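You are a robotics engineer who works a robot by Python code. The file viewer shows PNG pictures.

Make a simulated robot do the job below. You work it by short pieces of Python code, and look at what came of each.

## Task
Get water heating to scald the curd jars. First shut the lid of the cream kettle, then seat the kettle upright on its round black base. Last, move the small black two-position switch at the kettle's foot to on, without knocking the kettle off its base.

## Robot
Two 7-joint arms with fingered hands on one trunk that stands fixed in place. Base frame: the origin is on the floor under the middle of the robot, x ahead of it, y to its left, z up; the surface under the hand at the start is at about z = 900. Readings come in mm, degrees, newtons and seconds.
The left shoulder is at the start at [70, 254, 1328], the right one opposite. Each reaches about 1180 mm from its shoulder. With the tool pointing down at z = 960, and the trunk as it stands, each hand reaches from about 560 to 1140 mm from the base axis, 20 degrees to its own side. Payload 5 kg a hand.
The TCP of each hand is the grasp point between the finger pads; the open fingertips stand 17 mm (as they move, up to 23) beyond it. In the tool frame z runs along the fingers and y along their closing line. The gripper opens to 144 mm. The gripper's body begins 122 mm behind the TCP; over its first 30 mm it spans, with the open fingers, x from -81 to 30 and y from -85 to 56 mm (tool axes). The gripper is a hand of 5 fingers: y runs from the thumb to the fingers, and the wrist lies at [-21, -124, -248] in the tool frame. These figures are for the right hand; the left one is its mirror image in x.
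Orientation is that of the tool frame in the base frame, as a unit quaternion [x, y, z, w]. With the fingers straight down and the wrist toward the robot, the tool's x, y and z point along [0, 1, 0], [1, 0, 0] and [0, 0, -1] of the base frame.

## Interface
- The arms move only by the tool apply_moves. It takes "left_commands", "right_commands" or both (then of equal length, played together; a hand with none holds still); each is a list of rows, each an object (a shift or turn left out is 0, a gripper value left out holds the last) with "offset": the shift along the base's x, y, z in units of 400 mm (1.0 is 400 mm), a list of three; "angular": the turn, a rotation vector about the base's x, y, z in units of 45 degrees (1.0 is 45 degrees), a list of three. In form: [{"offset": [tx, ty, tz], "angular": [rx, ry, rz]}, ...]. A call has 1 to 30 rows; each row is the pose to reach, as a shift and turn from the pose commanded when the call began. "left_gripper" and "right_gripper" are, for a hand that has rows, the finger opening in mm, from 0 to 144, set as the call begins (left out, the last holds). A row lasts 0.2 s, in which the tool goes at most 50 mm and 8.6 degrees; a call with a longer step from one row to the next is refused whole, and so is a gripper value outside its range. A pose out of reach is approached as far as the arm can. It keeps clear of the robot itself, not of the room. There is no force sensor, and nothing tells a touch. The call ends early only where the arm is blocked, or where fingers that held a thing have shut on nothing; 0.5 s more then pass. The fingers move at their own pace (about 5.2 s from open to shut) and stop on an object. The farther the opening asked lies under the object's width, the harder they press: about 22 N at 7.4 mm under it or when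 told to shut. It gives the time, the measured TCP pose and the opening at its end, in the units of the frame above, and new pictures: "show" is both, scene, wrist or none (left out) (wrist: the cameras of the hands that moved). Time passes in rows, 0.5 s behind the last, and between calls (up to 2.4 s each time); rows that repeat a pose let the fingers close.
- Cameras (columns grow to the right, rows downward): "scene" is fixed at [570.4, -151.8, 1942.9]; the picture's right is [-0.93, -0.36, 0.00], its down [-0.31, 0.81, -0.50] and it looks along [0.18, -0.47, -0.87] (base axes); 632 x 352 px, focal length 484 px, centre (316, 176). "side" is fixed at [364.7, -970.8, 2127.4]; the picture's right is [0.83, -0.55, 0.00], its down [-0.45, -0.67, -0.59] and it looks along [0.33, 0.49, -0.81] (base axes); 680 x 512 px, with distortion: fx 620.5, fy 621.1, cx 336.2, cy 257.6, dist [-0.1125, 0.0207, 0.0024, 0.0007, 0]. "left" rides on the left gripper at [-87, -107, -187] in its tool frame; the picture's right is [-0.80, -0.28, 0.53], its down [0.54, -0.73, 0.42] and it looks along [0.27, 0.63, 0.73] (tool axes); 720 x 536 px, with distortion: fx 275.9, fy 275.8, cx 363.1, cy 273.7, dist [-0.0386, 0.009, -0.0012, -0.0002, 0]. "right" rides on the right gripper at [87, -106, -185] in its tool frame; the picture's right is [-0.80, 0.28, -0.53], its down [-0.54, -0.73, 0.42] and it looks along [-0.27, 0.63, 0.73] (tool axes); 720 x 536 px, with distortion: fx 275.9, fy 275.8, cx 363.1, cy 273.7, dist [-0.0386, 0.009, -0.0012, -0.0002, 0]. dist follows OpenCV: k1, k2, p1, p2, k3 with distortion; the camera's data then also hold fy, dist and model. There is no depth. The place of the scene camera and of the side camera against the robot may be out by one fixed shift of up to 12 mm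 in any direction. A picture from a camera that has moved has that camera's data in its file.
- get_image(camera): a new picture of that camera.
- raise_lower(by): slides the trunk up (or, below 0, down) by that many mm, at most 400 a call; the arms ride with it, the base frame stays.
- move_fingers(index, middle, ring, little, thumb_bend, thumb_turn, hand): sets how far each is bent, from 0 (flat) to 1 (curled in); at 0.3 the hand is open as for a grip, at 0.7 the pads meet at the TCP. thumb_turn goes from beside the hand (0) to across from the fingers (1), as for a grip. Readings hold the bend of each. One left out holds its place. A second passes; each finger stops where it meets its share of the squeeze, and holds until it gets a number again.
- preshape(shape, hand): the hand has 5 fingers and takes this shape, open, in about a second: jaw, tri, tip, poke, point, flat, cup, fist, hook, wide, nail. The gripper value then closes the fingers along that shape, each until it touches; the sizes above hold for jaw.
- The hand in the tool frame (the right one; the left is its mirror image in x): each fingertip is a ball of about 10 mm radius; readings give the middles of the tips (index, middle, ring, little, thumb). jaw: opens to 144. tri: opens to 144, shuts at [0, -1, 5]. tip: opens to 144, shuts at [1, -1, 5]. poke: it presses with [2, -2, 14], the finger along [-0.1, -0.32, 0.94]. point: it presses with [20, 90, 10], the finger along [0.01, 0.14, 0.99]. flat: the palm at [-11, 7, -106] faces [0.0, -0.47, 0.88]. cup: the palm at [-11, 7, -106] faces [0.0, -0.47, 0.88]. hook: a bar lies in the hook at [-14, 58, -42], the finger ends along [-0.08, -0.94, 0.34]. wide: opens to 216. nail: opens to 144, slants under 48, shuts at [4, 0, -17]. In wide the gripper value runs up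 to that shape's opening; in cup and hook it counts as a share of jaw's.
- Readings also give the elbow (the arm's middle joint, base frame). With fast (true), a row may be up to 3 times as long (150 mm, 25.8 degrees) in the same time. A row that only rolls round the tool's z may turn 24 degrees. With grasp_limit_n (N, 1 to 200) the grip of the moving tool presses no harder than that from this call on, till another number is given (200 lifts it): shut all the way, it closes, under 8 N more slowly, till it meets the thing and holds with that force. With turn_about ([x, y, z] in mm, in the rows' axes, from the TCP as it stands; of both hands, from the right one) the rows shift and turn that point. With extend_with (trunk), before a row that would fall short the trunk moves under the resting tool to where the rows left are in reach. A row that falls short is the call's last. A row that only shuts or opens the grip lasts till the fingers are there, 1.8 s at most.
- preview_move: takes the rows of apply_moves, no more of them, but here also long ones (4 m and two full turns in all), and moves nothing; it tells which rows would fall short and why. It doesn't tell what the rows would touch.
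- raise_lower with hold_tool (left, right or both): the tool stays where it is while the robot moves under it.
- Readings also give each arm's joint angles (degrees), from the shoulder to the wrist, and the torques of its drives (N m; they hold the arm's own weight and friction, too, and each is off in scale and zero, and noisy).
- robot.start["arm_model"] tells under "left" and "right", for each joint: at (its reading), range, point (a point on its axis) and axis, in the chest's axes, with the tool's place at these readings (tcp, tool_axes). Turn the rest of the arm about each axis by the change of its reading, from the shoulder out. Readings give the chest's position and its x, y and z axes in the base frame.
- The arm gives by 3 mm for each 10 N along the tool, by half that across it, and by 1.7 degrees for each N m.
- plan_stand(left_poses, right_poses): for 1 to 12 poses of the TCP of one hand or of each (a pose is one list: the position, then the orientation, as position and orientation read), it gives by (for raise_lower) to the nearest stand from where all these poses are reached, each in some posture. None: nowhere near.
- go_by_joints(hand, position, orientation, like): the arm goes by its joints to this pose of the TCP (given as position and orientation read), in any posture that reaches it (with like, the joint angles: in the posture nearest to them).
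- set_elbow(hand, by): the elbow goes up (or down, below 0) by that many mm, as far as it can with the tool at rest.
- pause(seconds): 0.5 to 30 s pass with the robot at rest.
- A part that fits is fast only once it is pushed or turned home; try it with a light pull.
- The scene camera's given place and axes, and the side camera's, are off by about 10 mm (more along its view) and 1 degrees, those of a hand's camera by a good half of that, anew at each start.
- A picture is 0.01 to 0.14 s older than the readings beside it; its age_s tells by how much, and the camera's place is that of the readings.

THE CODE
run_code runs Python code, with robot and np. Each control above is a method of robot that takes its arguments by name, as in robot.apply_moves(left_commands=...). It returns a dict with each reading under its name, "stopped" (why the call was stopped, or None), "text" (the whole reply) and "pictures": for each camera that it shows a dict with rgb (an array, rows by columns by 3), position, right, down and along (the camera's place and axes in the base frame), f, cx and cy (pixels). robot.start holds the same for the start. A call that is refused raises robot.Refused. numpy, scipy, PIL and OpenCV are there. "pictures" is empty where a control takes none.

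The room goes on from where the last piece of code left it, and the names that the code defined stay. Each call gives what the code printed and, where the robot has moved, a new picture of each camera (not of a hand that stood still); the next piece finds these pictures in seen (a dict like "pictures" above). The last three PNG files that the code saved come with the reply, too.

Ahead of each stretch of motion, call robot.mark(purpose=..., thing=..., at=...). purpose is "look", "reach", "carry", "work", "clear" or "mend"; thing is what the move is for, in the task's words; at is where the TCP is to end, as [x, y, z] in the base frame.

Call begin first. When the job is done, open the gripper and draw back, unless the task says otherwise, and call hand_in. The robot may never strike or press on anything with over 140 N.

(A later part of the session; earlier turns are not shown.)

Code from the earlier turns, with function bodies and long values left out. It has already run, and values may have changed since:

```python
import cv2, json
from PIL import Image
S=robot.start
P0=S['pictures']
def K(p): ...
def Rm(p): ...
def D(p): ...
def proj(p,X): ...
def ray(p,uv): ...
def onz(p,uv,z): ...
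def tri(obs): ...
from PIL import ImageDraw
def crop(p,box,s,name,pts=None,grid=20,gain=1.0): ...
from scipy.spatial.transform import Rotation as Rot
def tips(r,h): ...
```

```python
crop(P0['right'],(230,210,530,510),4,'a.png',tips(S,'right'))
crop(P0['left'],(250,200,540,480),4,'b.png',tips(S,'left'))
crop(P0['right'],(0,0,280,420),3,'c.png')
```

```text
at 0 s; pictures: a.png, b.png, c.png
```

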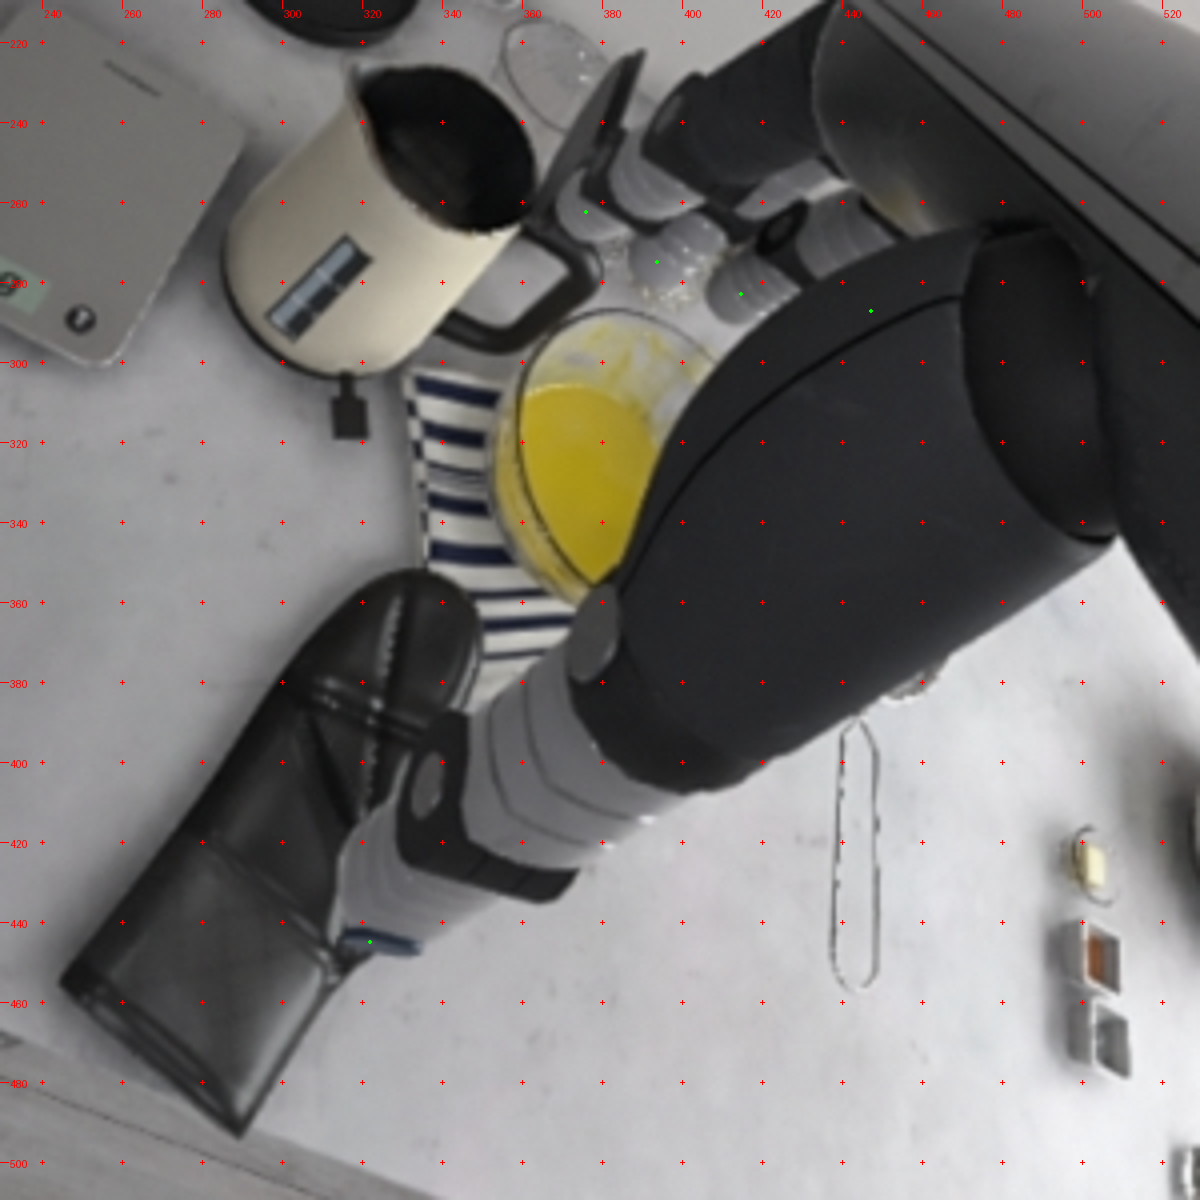

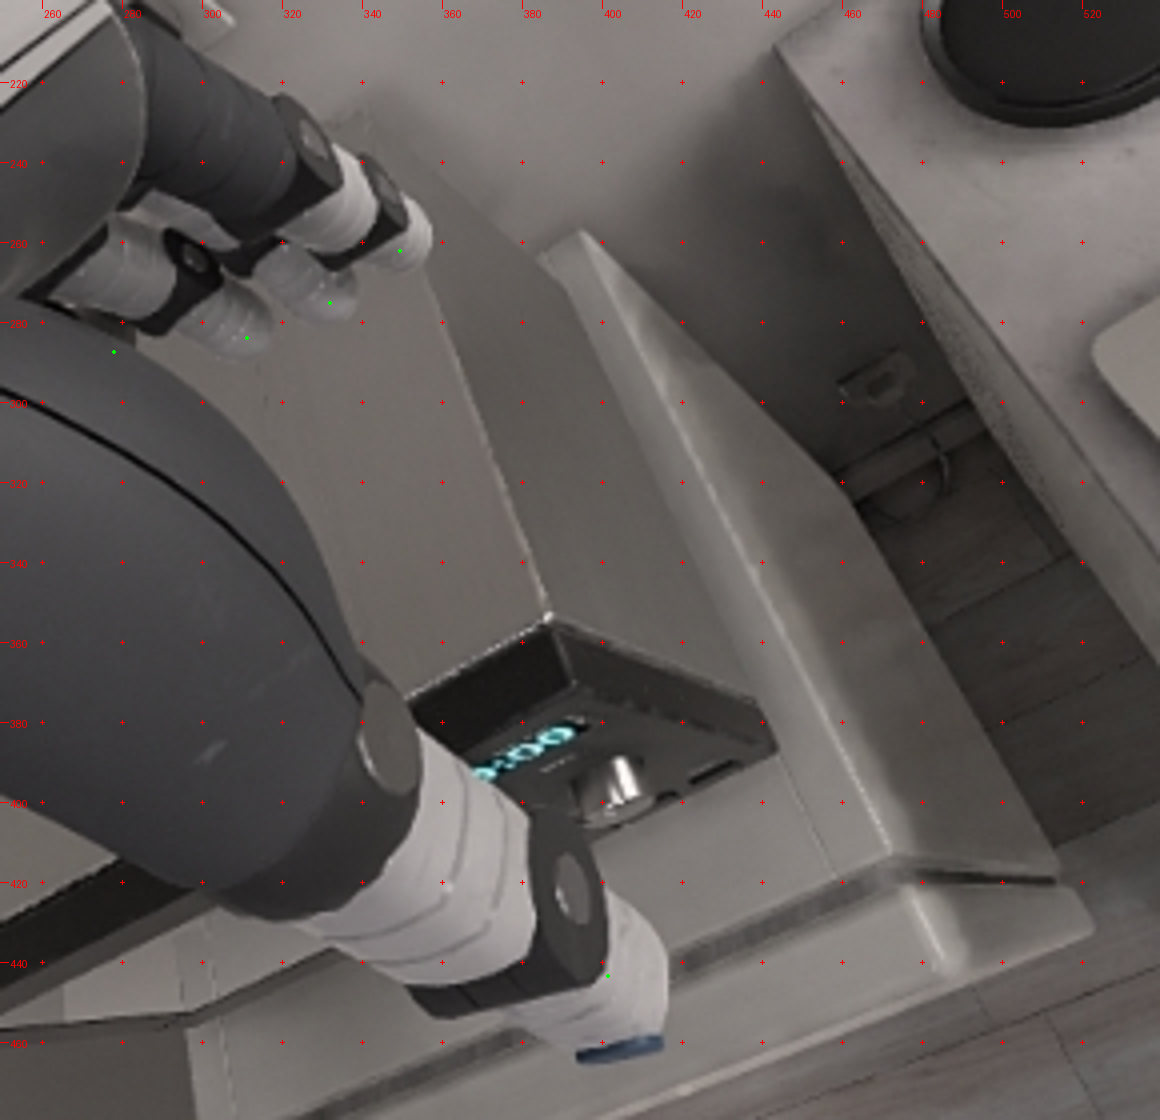

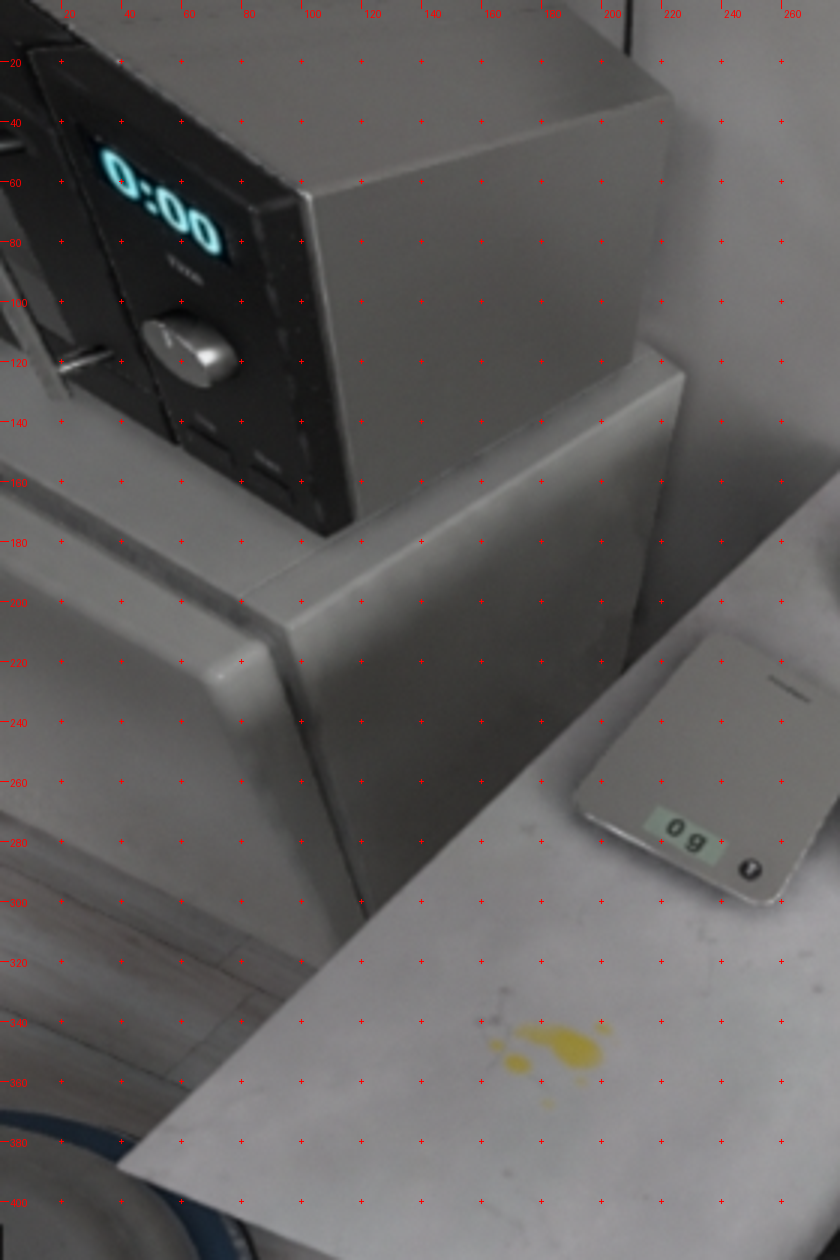

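```python
from scipy.optimize import least_squares
PICS={'sc0':('scene',P0['scene']),'si0':('side',P0['side']),'r0':('right',P0['right']),'l0':('left',P0['left'])}
OBS={
'T':{'sc0':(348.4,310.3),'si0':(296.9,358.9),'r0':(249.5,289.4),'l0':(666.9,323.6)},
'cfar':{'sc0':(94,304.5),'si0':(430,210.5),'r0':(283.5,153),'l0':(443,211)},
'cnear':{'si0':(128,376),'r0':(38.5,388)},
'logo':{'sc0':(260.5,310.5),'si0':(345.6,299.7),'r0':(262.5,229),'l0':(559.3,271)},
'sTL':{'sc0':(122.8,171),'si0':(509.8,224.5),'r0':(368,157.2),'l0':(505.5,104)},
'sTR':{'sc0':(144.3,140.5),'si0':(536,248.5),'r0':(387.5,173.5),'l0':(538,78.5)},
'sBR':{'sc0':(157,166.5),'si0':(526,270.5),'r0':(374,189.3),'l0':(541.3,108)},
'sBL':{'sc0':(136.5,190),'r0':(355.5,175),'l0':(510,130.5)},
'pad':{'sc0':(358.3,231.4),'si0':(357.3,413.7),'r0':(317,314)},
'g':{'sc0':(343,331.7),'si0':(284.2,344),'r0':(231.5,280.5),'l0':(641,338.3)},
'mwFT':{'si0':(237.5,151.5),'r0':(102,64.5),'l0':(386.5,353.5)},
'mwBT':{'si0':(363,95),'r0':(224,31.5)},
'mwFB':{'si0':(239,230.5),'r0':(108,178.5),'l0':(444,386.5)},
'frB':{'si0':(381.5,175.5),'r0':(227.5,124.5),'l0':(395.5,257)},
'frF':{'si0':(221,256),'r0':(96,209),'l0':(472.5,413)},
'y1':{'si0':(207,391.3),'r0':(172,354)},
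'y2':{'si0':(231.8,391.8),'r0':(200.5,342.3),'sc0':(415.5,346.5)},
'mit1':{'sc0':(505.5,287),'r0':(244.5,455)},
'mit2':{'sc0':(529,244.5),'r0':(289.7,493.5)},
'sieve':{'sc0':(490.5,98.5),'r0':(443.5,457)},
'butter':{'sc0':(437.5,14.5),'r0':(502.5,426)},
'towel':{'si0':(389.5,409),'r0':(330.5,302)},
}
tR=tips(S,'right');tL=tips(S,'left')
KNOWN=[('sc0',tR[0],(464.5,178),2),('sc0',tR[4],(593,210),2),('si0',tR[4],(153,375),2),('si0',tR[3],(279,339),2),('si0',tL[0],(248.5,87),1.5),('si0',tL[4],(166,117.5),1.5),
('r0',tR[0],(376,261.5),1.5),('r0',tR[1],(394.5,274.5),1.5),('r0',tR[2],(414,282.5),1.5),('r0',tR[4],(327,434),3),
('l0',tL[0],(350,259.5),1.5),('l0',tL[1],(331,272),1.5),('l0',tL[2],(310,280.5),1.5),('l0',tL[4],(403,448),3)]
CN=['scene','side','right','left']
def corr(p,c):
    q=dict(p);R=Rm(p)
    q['position']=np.array(p['position'])+R.T@c[:3]
    R2=Rot.from_rotvec(np.radians(c[3:6])).as_matrix()@R
    q['right'],q['down'],q['along']=R2; return q
PLANE=['cfar','cnear','y1','y2']
def BA():
    global CAL,PT
    names=list(OBS)
    X0=[tri([(PICS[k][1],np.array(uv,float)) for k,uv in OBS[n].items()])[0] for n in names]
    def res(x):
        c={n:x[6*i:6*i+6] for i,n in enumerate(CN)};X=x[24:].reshape(-1,3);r=[]
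        cp={k:corr(p,c[n]) for k,(n,p) in PICS.items()}
        for i,n in enumerate(names):
            for k,uv in OBS[n].items(): r+=list((proj(cp[k],X[i])[0]-uv)/0.7)
        for k,Xk,uv,s in KNOWN: r+=list((proj(cp[k],Xk)[0]-uv)/s)
        for n in CN:
            s=[12,12,15,1,1,1] if n in('scene','side') else [5,5,6,.6,.6,.6]
            r+=list(c[n]/s)
        zz=np.array([X[names.index(n)][2] for n in PLANE]); r+=list((zz-zz.mean())/1.0)
        return np.array(r)
    o=least_squares(res,np.r_[np.zeros(24),np.ravel(X0)],loss='soft_l1',f_scale=2,x_scale='jac')
    CAL={n:o.x[6*i:6*i+6] for i,n in enumerate(CN)};PT=dict(zip(names,o.x[24:].reshape(-1,3)))
    for n in CN: print(n,CAL[n].round(2))
    for n in names: print(n,PT[n].round(1),[ (k,tuple((proj(corr(PICS[k][1],CAL[PICS[k][0]]),PT[n])[0]-uv).round(1).tolist())) for k,uv in OBS[n].items()])
    for k,Xk,uv,s in KNOWN: print(k,(proj(corr(PICS[k][1],CAL[PICS[k][0]]),Xk)[0]-uv).round(1),end='; ')
BA()
def C(k): return corr(PICS[k][1],CAL[PICS[k][0]])
```

```text
scene [-2.75 -1.91 12.27 -0.69  1.08 -0.48]
side [-7.34  6.38 -4.6   0.3  -0.54 -0.07]
right [ -1.3    3.15 -14.03  -0.52   0.14   0.24]
left [ 0.6  -1.27  6.53  0.86  0.13  0.06]
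T [ 629.5 -428.2  921.5] [('sc0', (-0.2, 0.0)), ('si0', (-0.0, -0.1)), ('r0', (-0.0, 0.1)), ('l0', (0.1, -0.0))]
cfar [1145.6 -251.1  903.3] [('sc0', (0.6, 0.5)), ('si0', (0.4, -0.2)), ('r0', (0.7, -0.5)), ('l0', (-0.2, 0.1))]
cnear [ 305.2 -252.6  903.4] [('si0', (-0.2, -0.2)), ('r0', (0.1, 0.1))]
logo [ 801.2 -362.9  922.5] [('sc0', (-0.2, -0.0)), ('si0', (-0.1, -0.1)), ('r0', (-0.0, 0.2)), ('l0', (0.1, 0.0))]
sTL [1144.7 -489.3 1091.7] [('sc0', (0.6, 0.4)), ('si0', (0.4, -0.2)), ('r0', (-0.2, 0.1)), ('l0', (-0.3, -0.3))]
sTR [1143.  -569.7 1094.1] [('sc0', (-0.1, 0.1)), ('si0', (0.0, 0.2)), ('r0', (0.1, -0.4)), ('l0', (0.1, 0.0))]
sBR [1139.7 -569.3 1015.4] [('sc0', (-0.3, -5.5)), ('si0', (-0.5, 0.1)), ('r0', (-0.3, -0.1)), ('l0', (-0.1, 0.8))]
sBL [1147.  -490.7 1009.7] [('sc0', (-0.2, -0.2)), ('r0', (-0.3, -0.2)), ('l0', (0.3, 0.2))]
pad [ 665.7 -603.4  925.6] [('sc0', (0.2, 0.2)), ('si0', (0.2, -0.1)), ('r0', (0.1, 0.1))]
g [ 625.6 -382.8  921.9] [('sc0', (-0.2, 0.2)), ('si0', (0.2, 0.0)), ('r0', (-0.1, -0.1)), ('l0', (0.2, 0.0))]
mwFT [ 740.8  -13.6 1140.3] [('si0', (0.2, -0.2)), ('r0', (-0.4, 0.1)), ('l0', (0.3, -0.3))]
mwBT [1088.6  -13.1 1142.8] [('si0', (0.0, 0.0)), ('r0', (-0.0, -0.0))]
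mwFB [708.4 -14.2 875.2] [('si0', (-0.0, 0.2)), ('r0', (0.2, -0.2)), ('l0', (-0.1, 0.2))]
frB [1142.1  -45.7  854.4] [('si0', (-0.4, 0.1)), ('r0', (0.4, 0.5)), ('l0', (-0.7, -0.3))]
frF [637.  -43.6 851.8] [('si0', (0.1, 0.1)), ('r0', (-0.3, -0.1)), ('l0', (0.1, -0.3))]
y1 [ 433.9 -379.1  903.4] [('si0', (-0.1, -0.1)), ('r0', (0.1, 0.1))]
y2 [ 477.9 -410.1  903.7] [('si0', (0.3, 0.1)), ('r0', (0.5, 0.2)), ('sc0', (0.0, 0.9))]
mit1 [ 330.3 -599.6  906.3] [('sc0', (-0.1, -0.2)), ('r0', (-0.2, 0.0))]
mit2 [ 300.3 -712.9  914.3] [('sc0', (-0.1, -0.6)), ('r0', (-0.5, 0.0))]
sieve [  468.8 -1017.4  1003.8] [('sc0', (0.1, -0.1)), ('r0', (-0.1, -0.0))]
butter [  669.  -1367.2   915.5] [('sc0', (-0.2, 0.3)), ('r0', (0.3, 0.1))]
towel [ 730.8 -627.1  908.1] [('si0', (-0.1, 0.1)), ('r0', (0.0, -0.2))]
sc0 [ 0.6 -0.2]; sc0 [-0.3  0.4]; si0 [-0.2  0.4]; si0 [-1.2  0.2]; si0 [-0.5  0.5]; si0 [-0.3 -0.2]; r0 [1.4 1.1]; r0 [-0.2  0.1]; r0 [ 0.1 -0. ]; r0 [-0.3 -2.8]; l0 [-0.8 -0.4]; l0 [0.3 0.5]; l0 [0.1 0.8]; l0 [-0.9 -1.7];
at 0 s; pictures: none, as the robot has not moved
```

```python
del OBS['sBR']['sc0']
def circ(c,r,n=(0,0,1),N=120):
    n=np.array(n,float);n/=np.linalg.norm(n);a=np.cross(n,[1,0.01,0]);a/=np.linalg.norm(a);b=np.cross(n,a)
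    t=np.linspace(0,2*np.pi,N,endpoint=False)[:,None]; return np.array(c)+r*(np.cos(t)*a+np.sin(t)*b)
def pdist(curve,pts):
    out=[]
    A=curve;B=np.roll(curve,-1,0);d=B-A
    for q in pts:
        t=np.clip(((q-A)*d).sum(1)/(d*d).sum(1),0,1);out.append(np.linalg.norm(A+t[:,None]*d-q,axis=1).min())
    return np.array(out)
def fitc(data,x0,fixz=None):
    def res(x):
        c=circ([x[0],x[1],x[2] if fixz is None else fixz],x[3]);return np.concatenate([pdist(proj(C(k),c),np.array(v,float)) for k,v in data.items()])
    o=least_squares(res,x0);return o.x.round(1),np.abs(o.fun).mean().round(2)
def un(box,s,pts): return [(box[0]+x/s-.5,box[1]+y/s-.5) for x,y in pts]
bsc=((80,110),4);bsi=((260,190),4);br=((170,140),5);bl=((430,60),4)
print('base top rim',fitc({'sc0':un(*bsc,[(230,610),(250,535),(300,475),(360,442),(420,433),(490,455),(540,510),(552,570),(260,700)]),
 'si0':un(*bsi,[(548,310),(570,250),(620,210),(690,196),(770,215),(830,265),(850,325),(710,442)]),
 'l0':un(*bl,[(200,575),(230,510),(300,458),(390,439),(470,455),(510,510)]),
 'r0':un(*br,[(565,250),(595,190),(660,170),(740,190),(800,245),(826,315)])},[1000,-400,925,85]))
print('base floor',fitc({'sc0':un(*bsc,[(254,610),(275,535),(330,478),(410,455),(490,480),(535,560),(290,695)]),
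 'si0':un(*bsi,[(600,245),(690,216),(770,236),(820,285),(568,310)]),
 'l0':un(*bl,[(220,580),(250,515),(310,472),(385,457),(460,475),(491,525)])},[1000,-400,915,75]))
print('base bottom',fitc({'sc0':un(*bsc,[(563,590),(540,665),(480,722),(380,750)]),
 'si0':un(*bsi,[(575,395),(630,442),(710,464),(790,442),(830,400)]),
 'l0':un(*bl,[(250,668),(330,687),(420,662),(490,600)]),'r0':un(*br,[(590,335),(650,388),(730,410),(795,388)])},[1000,-400,903,85],903))
print('foot',fitc({'sc0':un(*bsc,[(805,595),(850,642),(920,661),(990,643),(1040,595)]),
 'si0':un(*bsi,[(360,800),(400,843),(450,866),(500,870),(555,857)]),
 'l0':un(*bl,[(750,750),(800,802),(880,840),(980,855),(1080,843),(1150,815)]),'r0':un(*br,[(577,680),(595,745),(650,800),(710,823)])},[750,-530,903,75],904))
print('rim',fitc({'sc0':un(*bsc,[(797,380),(812,325),(860,285),(920,272),(985,290),(1030,345),(1036,400),(1000,455)]),
 'si0':un(*bsi,[(385,560),(395,615),(440,658),(500,676),(540,470),(585,497)]),
 'l0':un(*bl,[(900,395),(970,345),(1060,314),(1150,301)]),'r0':un(*br,[(850,433),(915,465),(962,530),(970,590),(910,642),(840,622),(790,570)])},[750,-530,1080,55]))
print('bowl rim',fitc({'sc0':un(*bsc,[(963,130),(985,60),(1040,12),(1090,288),(1150,296),(1220,285),(1270,260)])+[(412,145)],
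 'si0':un(*bsi,[(480,1020),(510,945),(590,880),(700,858),(810,888),(890,955),(928,1030)]),
 'r0':un(*br,[(948,880),(960,800),(1010,748),(1070,737),(1140,760),(1185,800),(975,990),(1035,1075)])},[700,-750,1000,100]))
def T(**o): 
    X,e=tri([(C(k),np.array(v,float)) for k,v in o.items()]);return X.round(1),[tuple(a.tolist()) for a in e]
print('spout',T(sc0=(294,239.5),si0=(362,302.5),r0=(318,226),l0=(645,200.5)))
print('knob',T(sc0=(321.3,151.5),si0=(413.2,337.3)))
```

```text
base top rim (array([1024.4, -410.2,  925.8,   89.7]), np.float64(0.46))
base floor (array([1024.5, -411.1,  920.6,   78.7]), np.float64(0.43))
base bottom (array([1024.4, -410. ,  947.3,   88.5]), np.float64(0.56))
foot (array([ 761.7, -549.9,  907.5,   76.4]), np.float64(0.63))
rim (array([ 761. , -550.7, 1096.1,   58.2]), np.float64(0.7))
bowl rim (array([ 712.9, -780.6, 1010.9,  106.2]), np.float64(0.35))
spout (array([ 762.4, -472.6, 1095.6]), [(-1.8, -1.5), (0.6, -1.1), (-1.7, 0.5), (3.8, 0.7)])
knob (array([ 759.7, -621.6, 1179.1]), [(-0.1, -0.1), (-0.2, 0.1)])
at 0 s; pictures: none, as the robot has not moved
```

```python
def rect(p,o,u,v,ur,vr,s,name,grid=20,gain=1.4):
    U,V=np.meshgrid(np.arange(ur[0],ur[1],1/s),np.arange(vr[1],vr[0],-1/s))
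    X=np.array(o)+U.reshape(-1,1)*np.array(u)+V.reshape(-1,1)*np.array(v)
    Xc=(X-p['position'])@Rm(p).T;x=Xc[:,0]/Xc[:,2];y=Xc[:,1]/Xc[:,2];k=D(p);r2=x*x+y*y;f=1+k[0]*r2+k[1]*r2*r2
    xd=x*f+2*k[2]*x*y+k[3]*(r2+2*x*x);yd=y*f+k[2]*(r2+2*y*y)+2*k[3]*x*y;Kk=K(p)
    a=(255*(p['rgb']/255.)**(1/gain)).astype(np.uint8)
    im=cv2.remap(a,(xd*Kk[0,0]+Kk[0,2]).reshape(U.shape).astype(np.float32),(yd*Kk[1,1]+Kk[1,2]).reshape(U.shape).astype(np.float32),cv2.INTER_CUBIC)
    im=Image.fromarray(im);d=ImageDraw.Draw(im)
    for a in range((ur[0]//grid+1)*grid,ur[1],grid):
        d.text(((a-ur[0])*s-10,2),str(a),fill='red')
        for b in range((vr[0]//grid+1)*grid,vr[1],grid):
            X_,Y_=(a-ur[0])*s,(vr[1]-b)*s;d.line([X_-2,Y_,X_+2,Y_],fill='red');d.line([X_,Y_-2,X_,Y_+2],fill='red')
    for b in range((vr[0]//grid+1)*grid,vr[1],grid): d.text((2,(vr[1]-b)*s-5),str(b),fill='red')
    im.save(name)
rect(C('r0'),[761,0,0],[0,1,0],[0,0,1],(-760,-440),(880,1260),3,'a.png')
rect(C('si0'),[761,0,0],[0,1,0],[0,0,1],(-760,-440),(880,1260),3,'b.png')
rect(C('sc0'),[0,0,903],[1,0,0],[0,1,0],(280,1180),(-1100,-230),1.3,'c.png',grid=50,gain=1.1)
```

```text
at 0 s; pictures: a.png, b.png, c.png
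```

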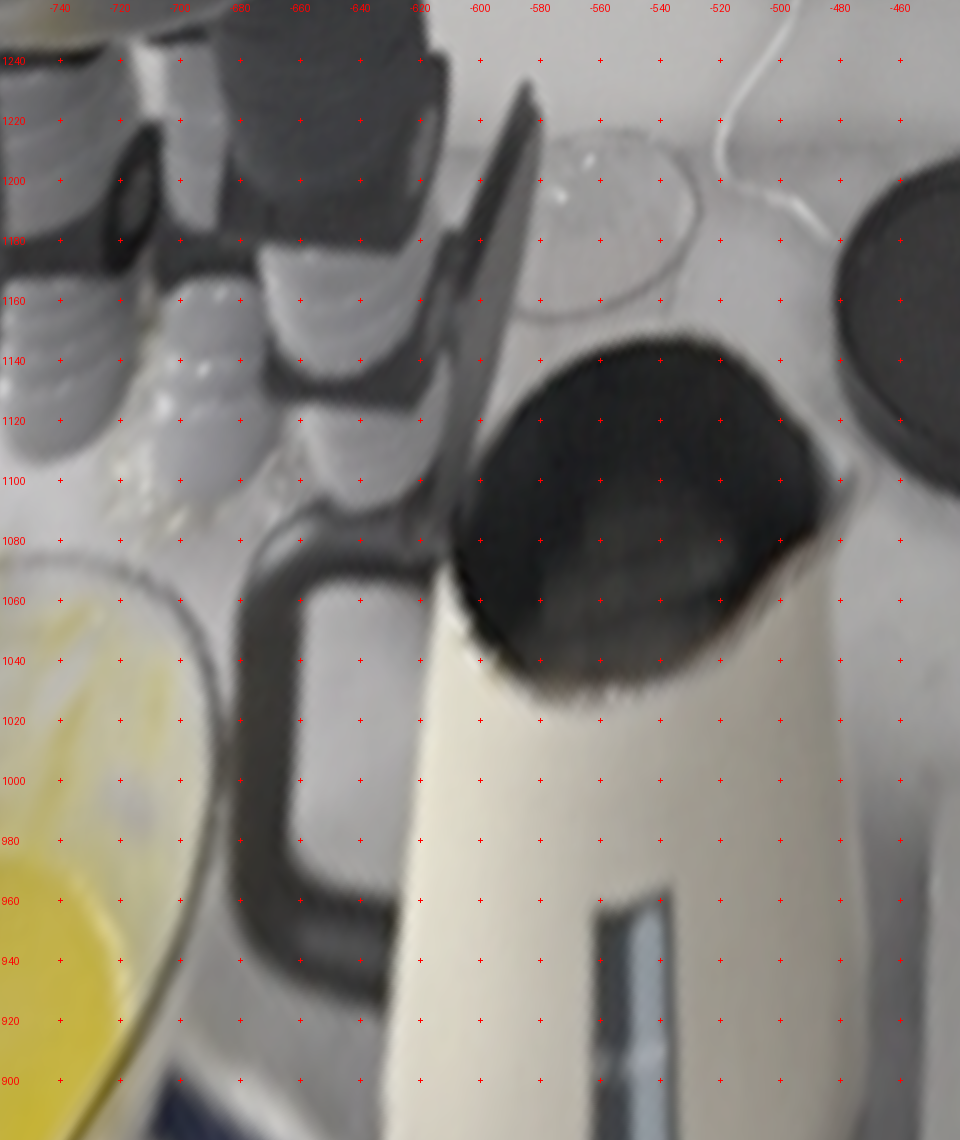

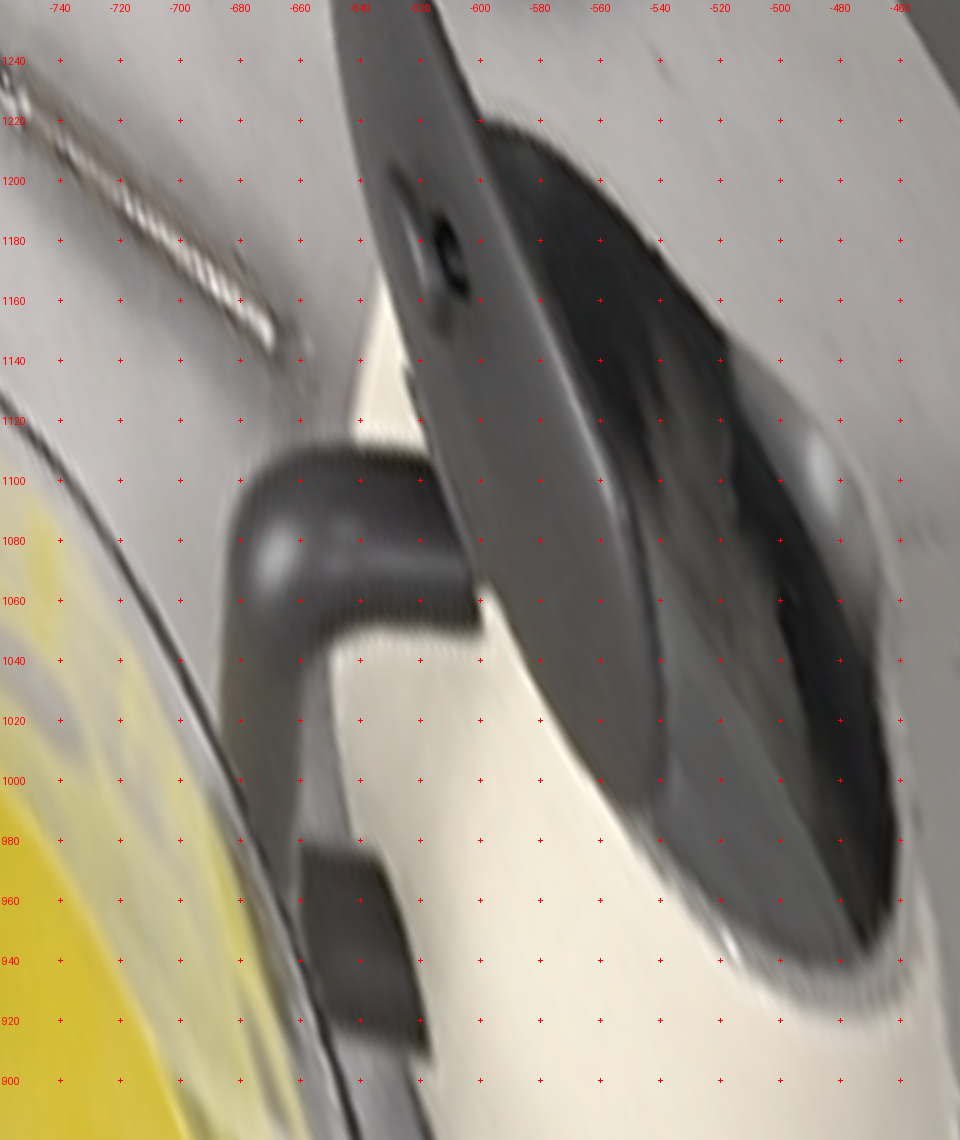

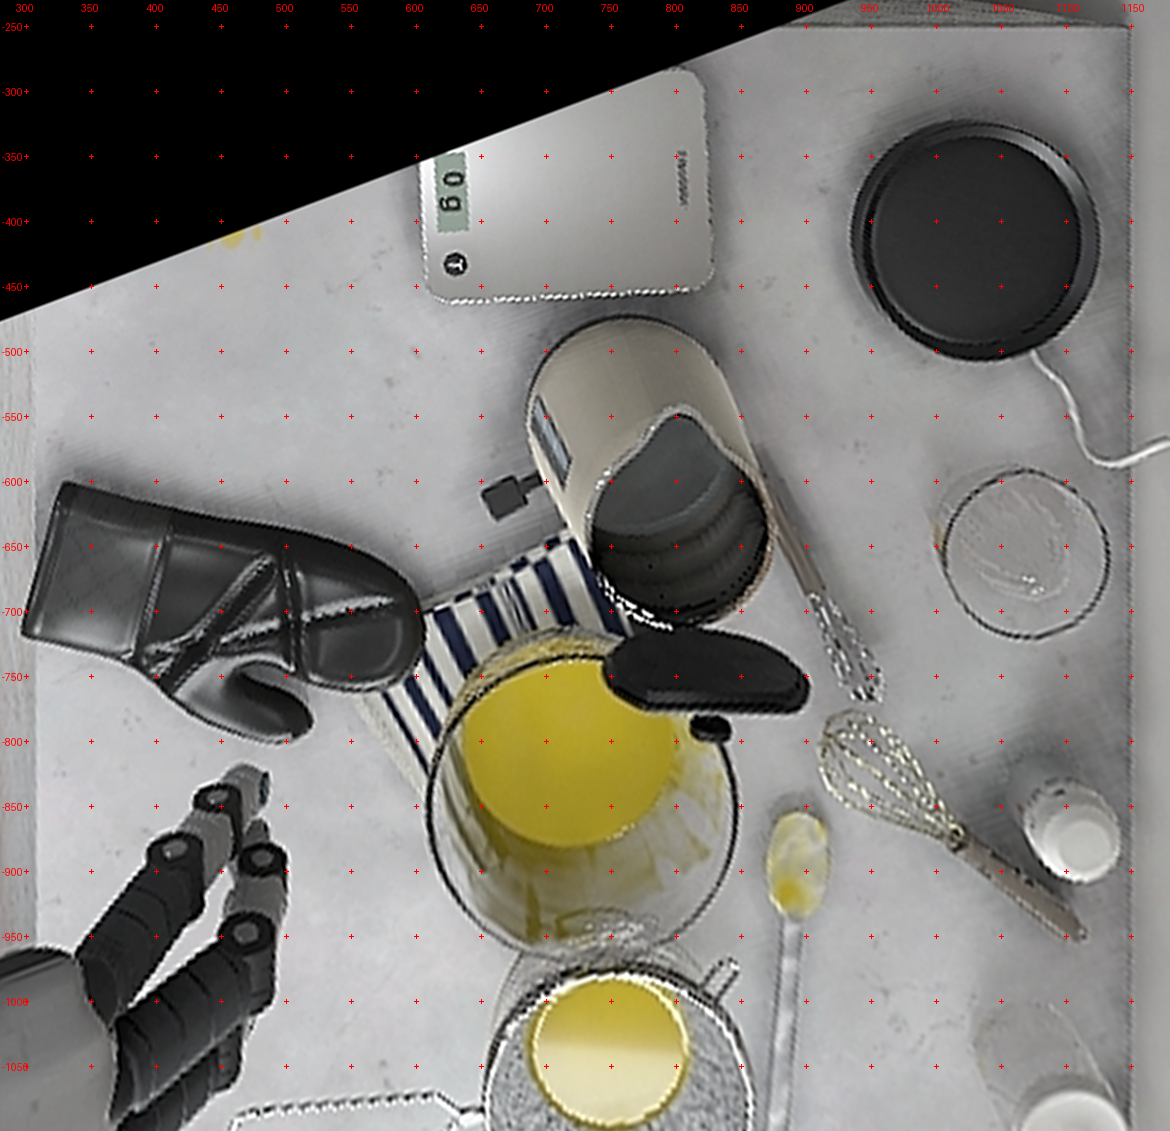

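```python
RL=Rot.from_quat(S['left_orientation']);pL=np.array(S['left_position'])
for n,a,b in [('iPIP',(238.5,70.5),(327.8,233.5)),('iDIP',(246,82),(345.8,245.5)),('tMCP',(173.3,84.5),(346.5,383.5)),('tIP',(170,106.5),(392.7,421.5))]:
    X,e=T(si0=a,l0=b);print(n,RL.inv().apply(X-pL).round(1),e)
a=un((240,120),6,[(672,647),(745,638),(757,700),(682,708),(632,687)])
b=un((320,270),6,[(278,848),(243,915),(180,882),(215,815),(268,790)])
c=un((270,200),7,[(358,765),(365,833),(303,835),(300,768),(325,722)])
for i in range(5): print('sw',T(sc0=a[i],si0=b[i],r0=c[i]))
# lid disc
lid={'sc0':un((240,120),6,[(295,210),(310,255),(360,305),(430,342),(560,370),(620,358),(643,320),(620,275),(335,173)]),
'si0':un((320,270),6,[(358,470),(375,515),(420,533),(480,520),(600,430),(655,350),(673,280),(655,242),(620,232),(395,375)]),
'r0':un((270,200),7,[(845,157),(795,185),(740,255),(690,345)])}
def res(x):
    th=np.radians(x[4]);ya=np.radians(x[5]);n=Rot.from_euler('z',ya).apply([0,-np.sin(th),np.cos(th)])
    cc=circ(x[:3],x[3],n);return np.concatenate([pdist(proj(C(k),cc),np.array(v)) for k,v in lid.items()])
o=least_squares(res,[761,-600,1160,58,80,0]);print('lid',o.x.round(1),np.abs(o.fun).mean())
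x=o.x;th=np.radians(x[4]);cc=circ(x[:3],x[3],Rot.from_euler('z',np.radians(x[5])).apply([0,-np.sin(th),np.cos(th)]),60)
pts=np.r_[cc,circ([761,-550.5,1096],58,N=40)]
crop(P0['scene'],(260,130,380,280),7,'a.png',None,gain=2); crop(C('si0'),(330,280,450,430),7,'b.png',pts,gain=2)
print('shelf corner',T(sc0=(114,14),si0=(478,68)),T(sc0=(121,27),si0=(477,79)))
crop(C('si0'),(450,0,680,260),4,'c.png')
```

```text
iPIP [-23.2  60.1 -53.2] [(0.0, -0.2), (0.4, 0.2)]
iDIP [-20.2  73.2 -19.6] [(0.0, -0.1), (0.3, 0.1)]
tMCP [-19.6 -60.4 -74.2] [(0.4, -0.3), (0.9, 1.8)]
tIP [-13.3 -73.9 -27.4] [(0.3, -0.1), (0.2, 1.0)]
sw (array([ 684. , -607.2,  925.5]), [(-0.2, 0.2), (0.1, -0.5), (0.3, 0.5)])
sw (array([ 659.7, -620.3,  926.7]), [(-0.3, -0.0), (-0.1, -0.5), (0.1, 0.6)])
sw (array([ 648. , -598.9,  924.8]), [(-0.4, -0.2), (-0.4, 0.1), (0.0, 0.1)])
sw (array([ 672.2, -586.2,  924. ]), [(0.1, -0.0), (-0.0, 0.3), (-0.0, -0.3)])
sw (array([ 693.3, -587.8,  923.8]), [(-0.2, -0.1), (-0.1, -0.3), (0.0, 0.4)])
lid [ 7.616e+02 -6.013e+02  1.159e+03  5.950e+01  8.330e+01  1.000e+00] 0.73576221860137
shelf corner (array([ 944.1, -472.6, 1570.7]), [(-1.4, -1.2), (-0.8, 1.0)]) (array([ 945.1, -474.1, 1551. ]), [(-1.7, -1.5), (-1.0, 1.2)])
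at 0 s; pictures: a.png, b.png, c.png
```

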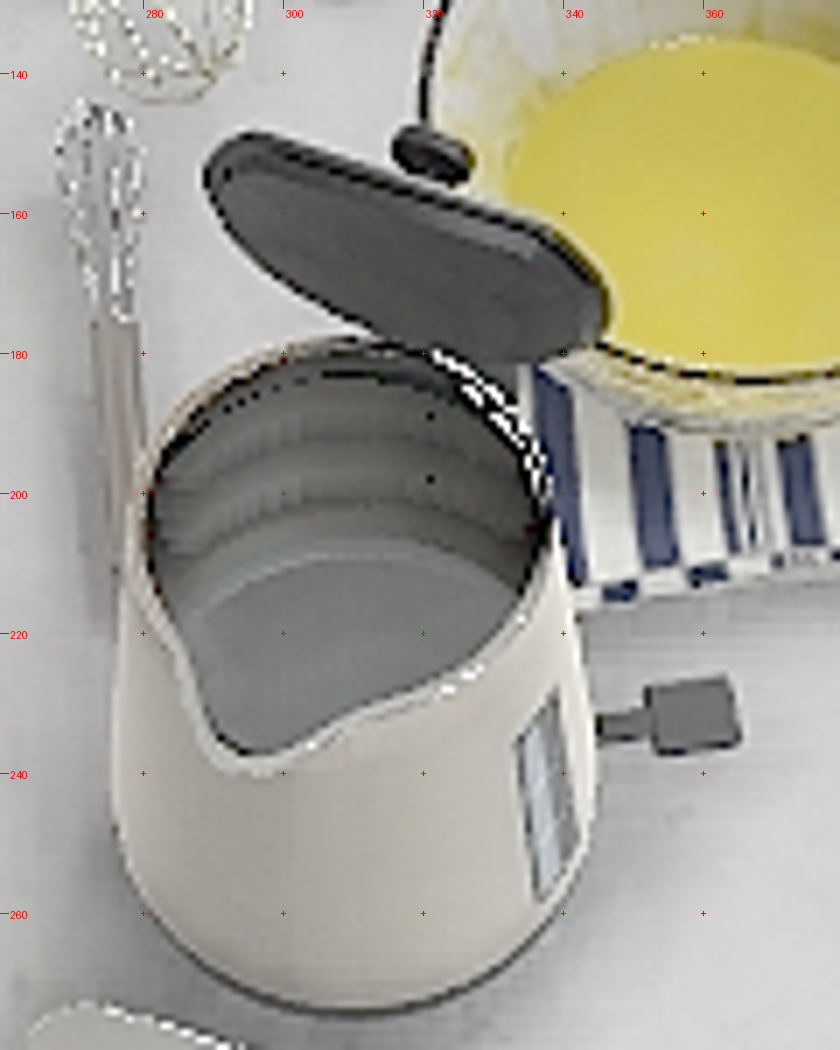

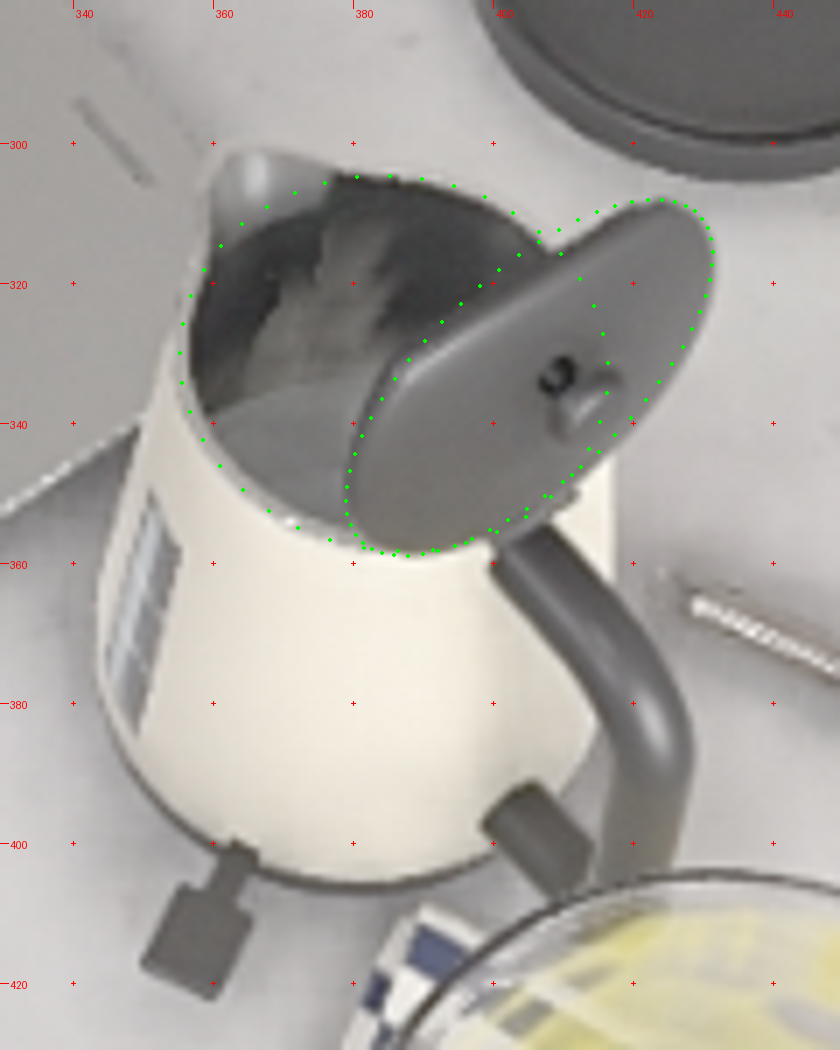

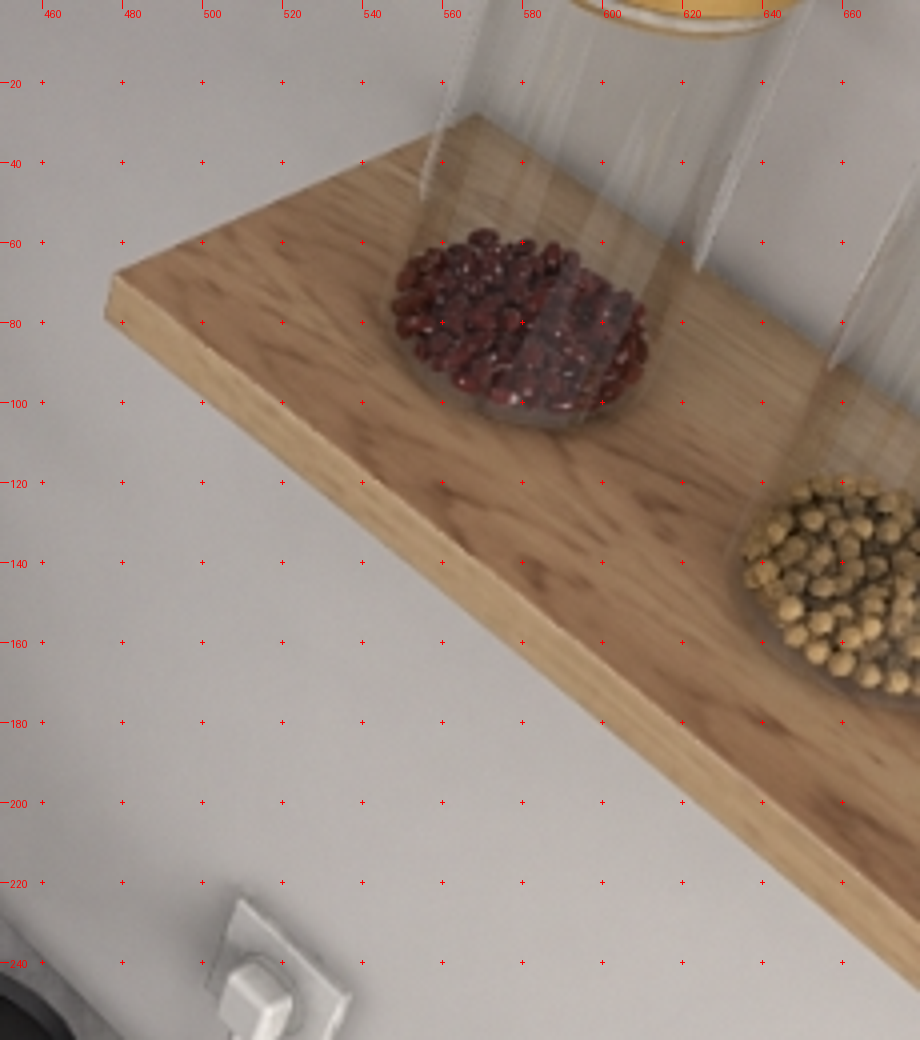

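```python
from scipy.spatial.transform import Slerp
from scipy.interpolate import CubicSpline, PchipInterpolator
R0=Rot.from_matrix(np.array([[0,1,0],[1,0,0],[0,0,-1.]]).T)
CMD={'p':np.array(S['right_position'],float),'R':Rot.from_quat(S['right_orientation'])}
def rows(poses):
    return [{'offset':((np.array(p)-CMD['p'])/400).tolist(),'angular':((R*CMD['R'].inv()).as_rotvec(degrees=True)/45).tolist()} for p,R in poses]
def path(way,Rend=None,n=10,ease=True):
    W=np.array([CMD['p']]+[np.array(w,float) for w in way]);s=np.r_[0,np.cumsum(np.linalg.norm(np.diff(W,axis=0),axis=1)+1e-6)];s/=s[-1]
    f=PchipInterpolator(s,W);sl=Slerp([0,1],Rot.concatenate([CMD['R'],CMD['R'] if Rend is None else Rend]))
    t=np.arange(1,n+1)/n
    if ease: t=0.35*t+0.65*(3*t*t-2*t**3)
    t=np.clip(t,0,1)
    return [(f(a),sl(a)) for a in t]
def rep(r):
    print('stopped:',r['stopped'],'t',r['clock'])
    for k in ['position','orientation','gripper_width','bend','fingertips','joint angles','joint torques','elbow']: print(' ',k,r.get('right_'+k))
    print('  cmd',CMD['p'].round(1),'chest',r.get('chest position'))
LOG=[]
def go(poses,**kw):
    r=robot.apply_moves(right_commands=rows(poses),**kw)
    if r['stopped']: CMD['p']=np.array(r['right_position'],float);CMD['R']=Rot.from_quat(r['right_orientation']);print(r['text'])
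    else: CMD['p']=np.array(poses[-1][0],float);CMD['R']=poses[-1][1]
    LOG.append(r);rep(r);return r
pl=[(790,-650,1230),(790,-640,1188),(790,-520,1116),(761,-545,1170),(761,-545,1075),(800,-520,1130),(1024,-405,1130),(1024,-405,1092),(1024,-405,1190),(900,-480,1190),(925,-465,955)]
print(robot.preview_move(right_commands=rows([(p,R0) for p in pl]))['text'])
```

```text
every row is in reach
right fingertips at the last pose, as now bent (base frame): [[1005.0, -454.0, 952.0], [1006.0, -479.0, 951.0], [1007.0, -502.0, 957.0], [1004.0, -524.0, 983.0], [841.0, -463.0, 954.0]]
at 0 s; pictures: scene, side
```

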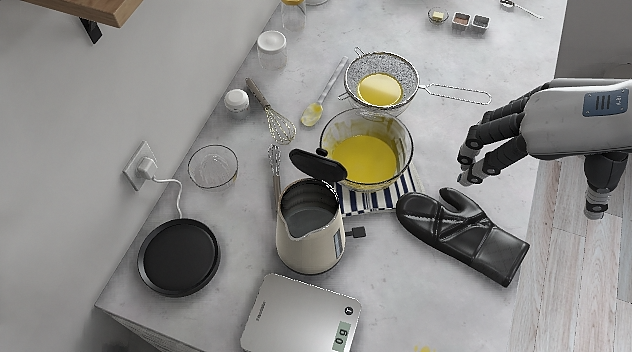

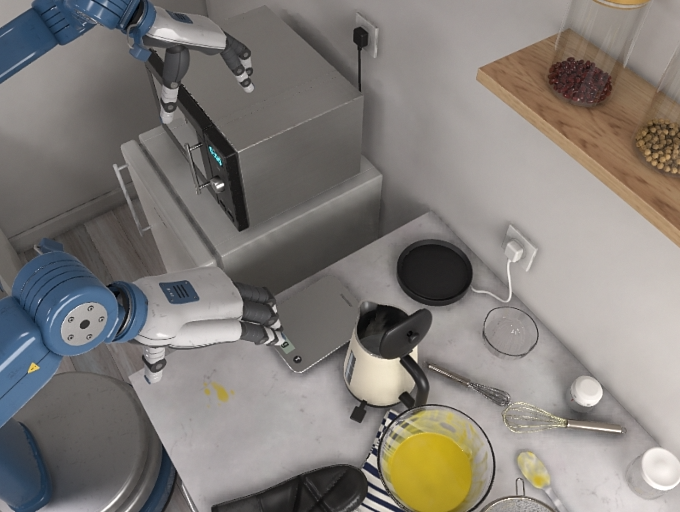

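```python
robot.mark(purpose='reach',thing='lid of the cream kettle',at=[788,-640,1190])
r=robot.preshape(shape='poke',hand='right');rep(r)
r=go(path([(650,-612,1310),(765,-642,1240),(788,-640,1190)],R0,n=13),show='both')
```

```text
stopped: None t 1.6
  position [435.0, -542.5, 1369.3]
  orientation [0.707, 0.707, 0.0, 0.0]
  gripper_width 0.0
  bend [0.65, 0.91, 0.92, 0.93, 0.0, 0.1]
  fingertips [[2.6, 9.9, 7.1], [-13.8, -4.7, -60.9], [-34.0, -10.8, -71.7], [-54.5, -12.0, -81.8], [56.4, 51.9, -41.4]]
  joint angles [48.2, 127.5, -24.4, 124.2, 117.5, -62.9, 15.6]
  joint torques [3.83, 18.53, 17.6, -13.2, -0.68, 1.79, -0.05]
  elbow [-112.9, -634.4, 1534.1]
  cmd [ 435.5 -542.6 1369.3] chest [5.2, -4.4, 1328.1]
stopped: None t 5.7
  position [786.0, -639.2, 1191.1]
  orientation [0.707, 0.707, 0.0, 0.0]
  gripper_width 0.0
  bend [0.72, 0.93, 0.95, 0.96, 1.0, 1.0]
  fingertips [[3.1, 4.8, 2.6], [-13.4, -5.2, -66.7], [-35.9, -10.4, -78.9], [-52.8, -11.9, -87.9], [9.2, -5.5, -57.8]]
  joint angles [-30.9, 121.5, 16.5, 83.3, 116.8, -39.5, 4.3]
  joint torques [38.53, 29.61, 21.25, -12.21, 0.08, 1.65, -0.05]
  elbow [228.4, -648.9, 1527.1]
  cmd [ 788. -640. 1190.] chest [7.0, -2.8, 1327.6]
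at 6 s; pictures: scene, right, side
```

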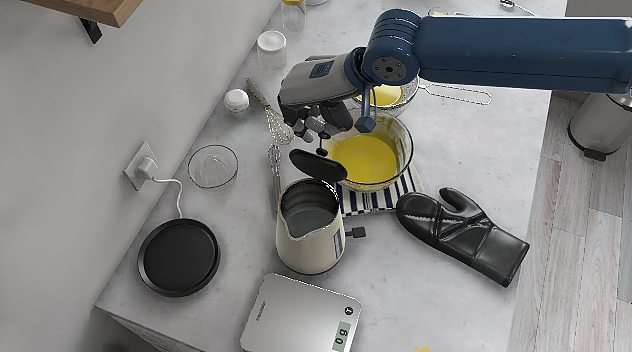

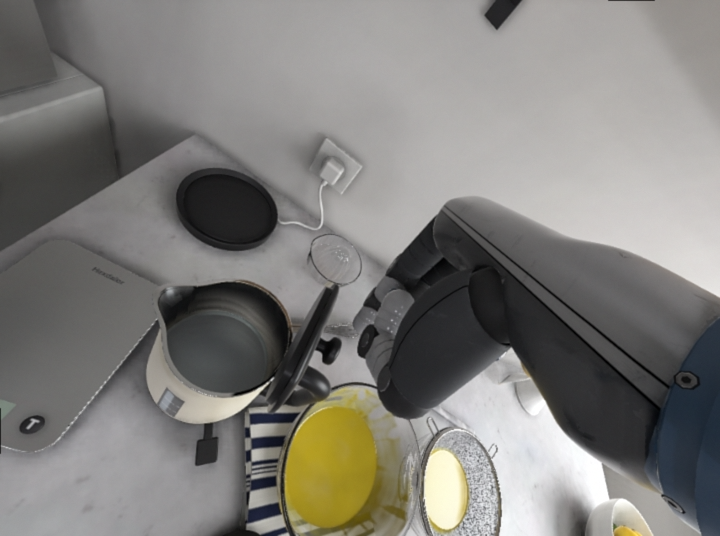

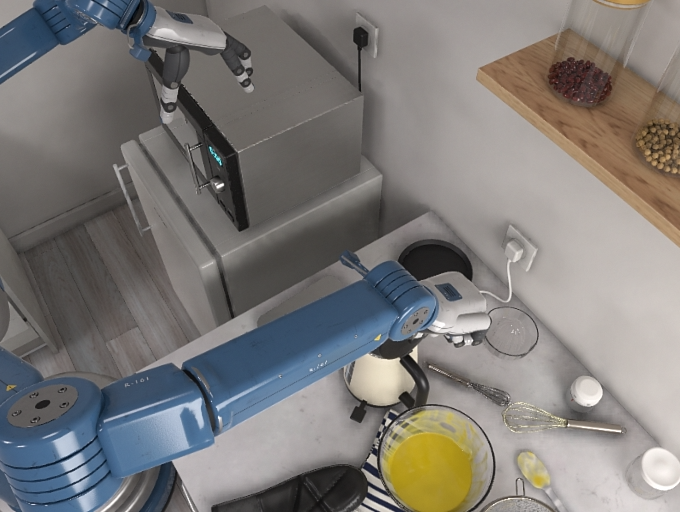

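```python
PICS['r1']=('right',seen['right']);PICS['sc1']=('scene',seen['scene']);R1=LOG[-1]
kn=np.array(list(PT.values()))
pts=np.r_[kn,circ([761,-550.5,1096],58,N=40),circ([1024.4,-410.3,925.8],89.7,N=40),[[759.7,-621.6,1179.1]],tips(R1,'right')[:1]]
crop(C('r1'),(130,260,400,480),4.5,'a.png',pts,gain=1.4)
crop(C('r1'),(80,70,380,290),4,'b.png',pts,gain=1.4)
crop(C('r1'),(0,230,160,470),4,'c.png',pts,gain=1.2)
```

```text
at 6 s; pictures: a.png, b.png, c.png
```

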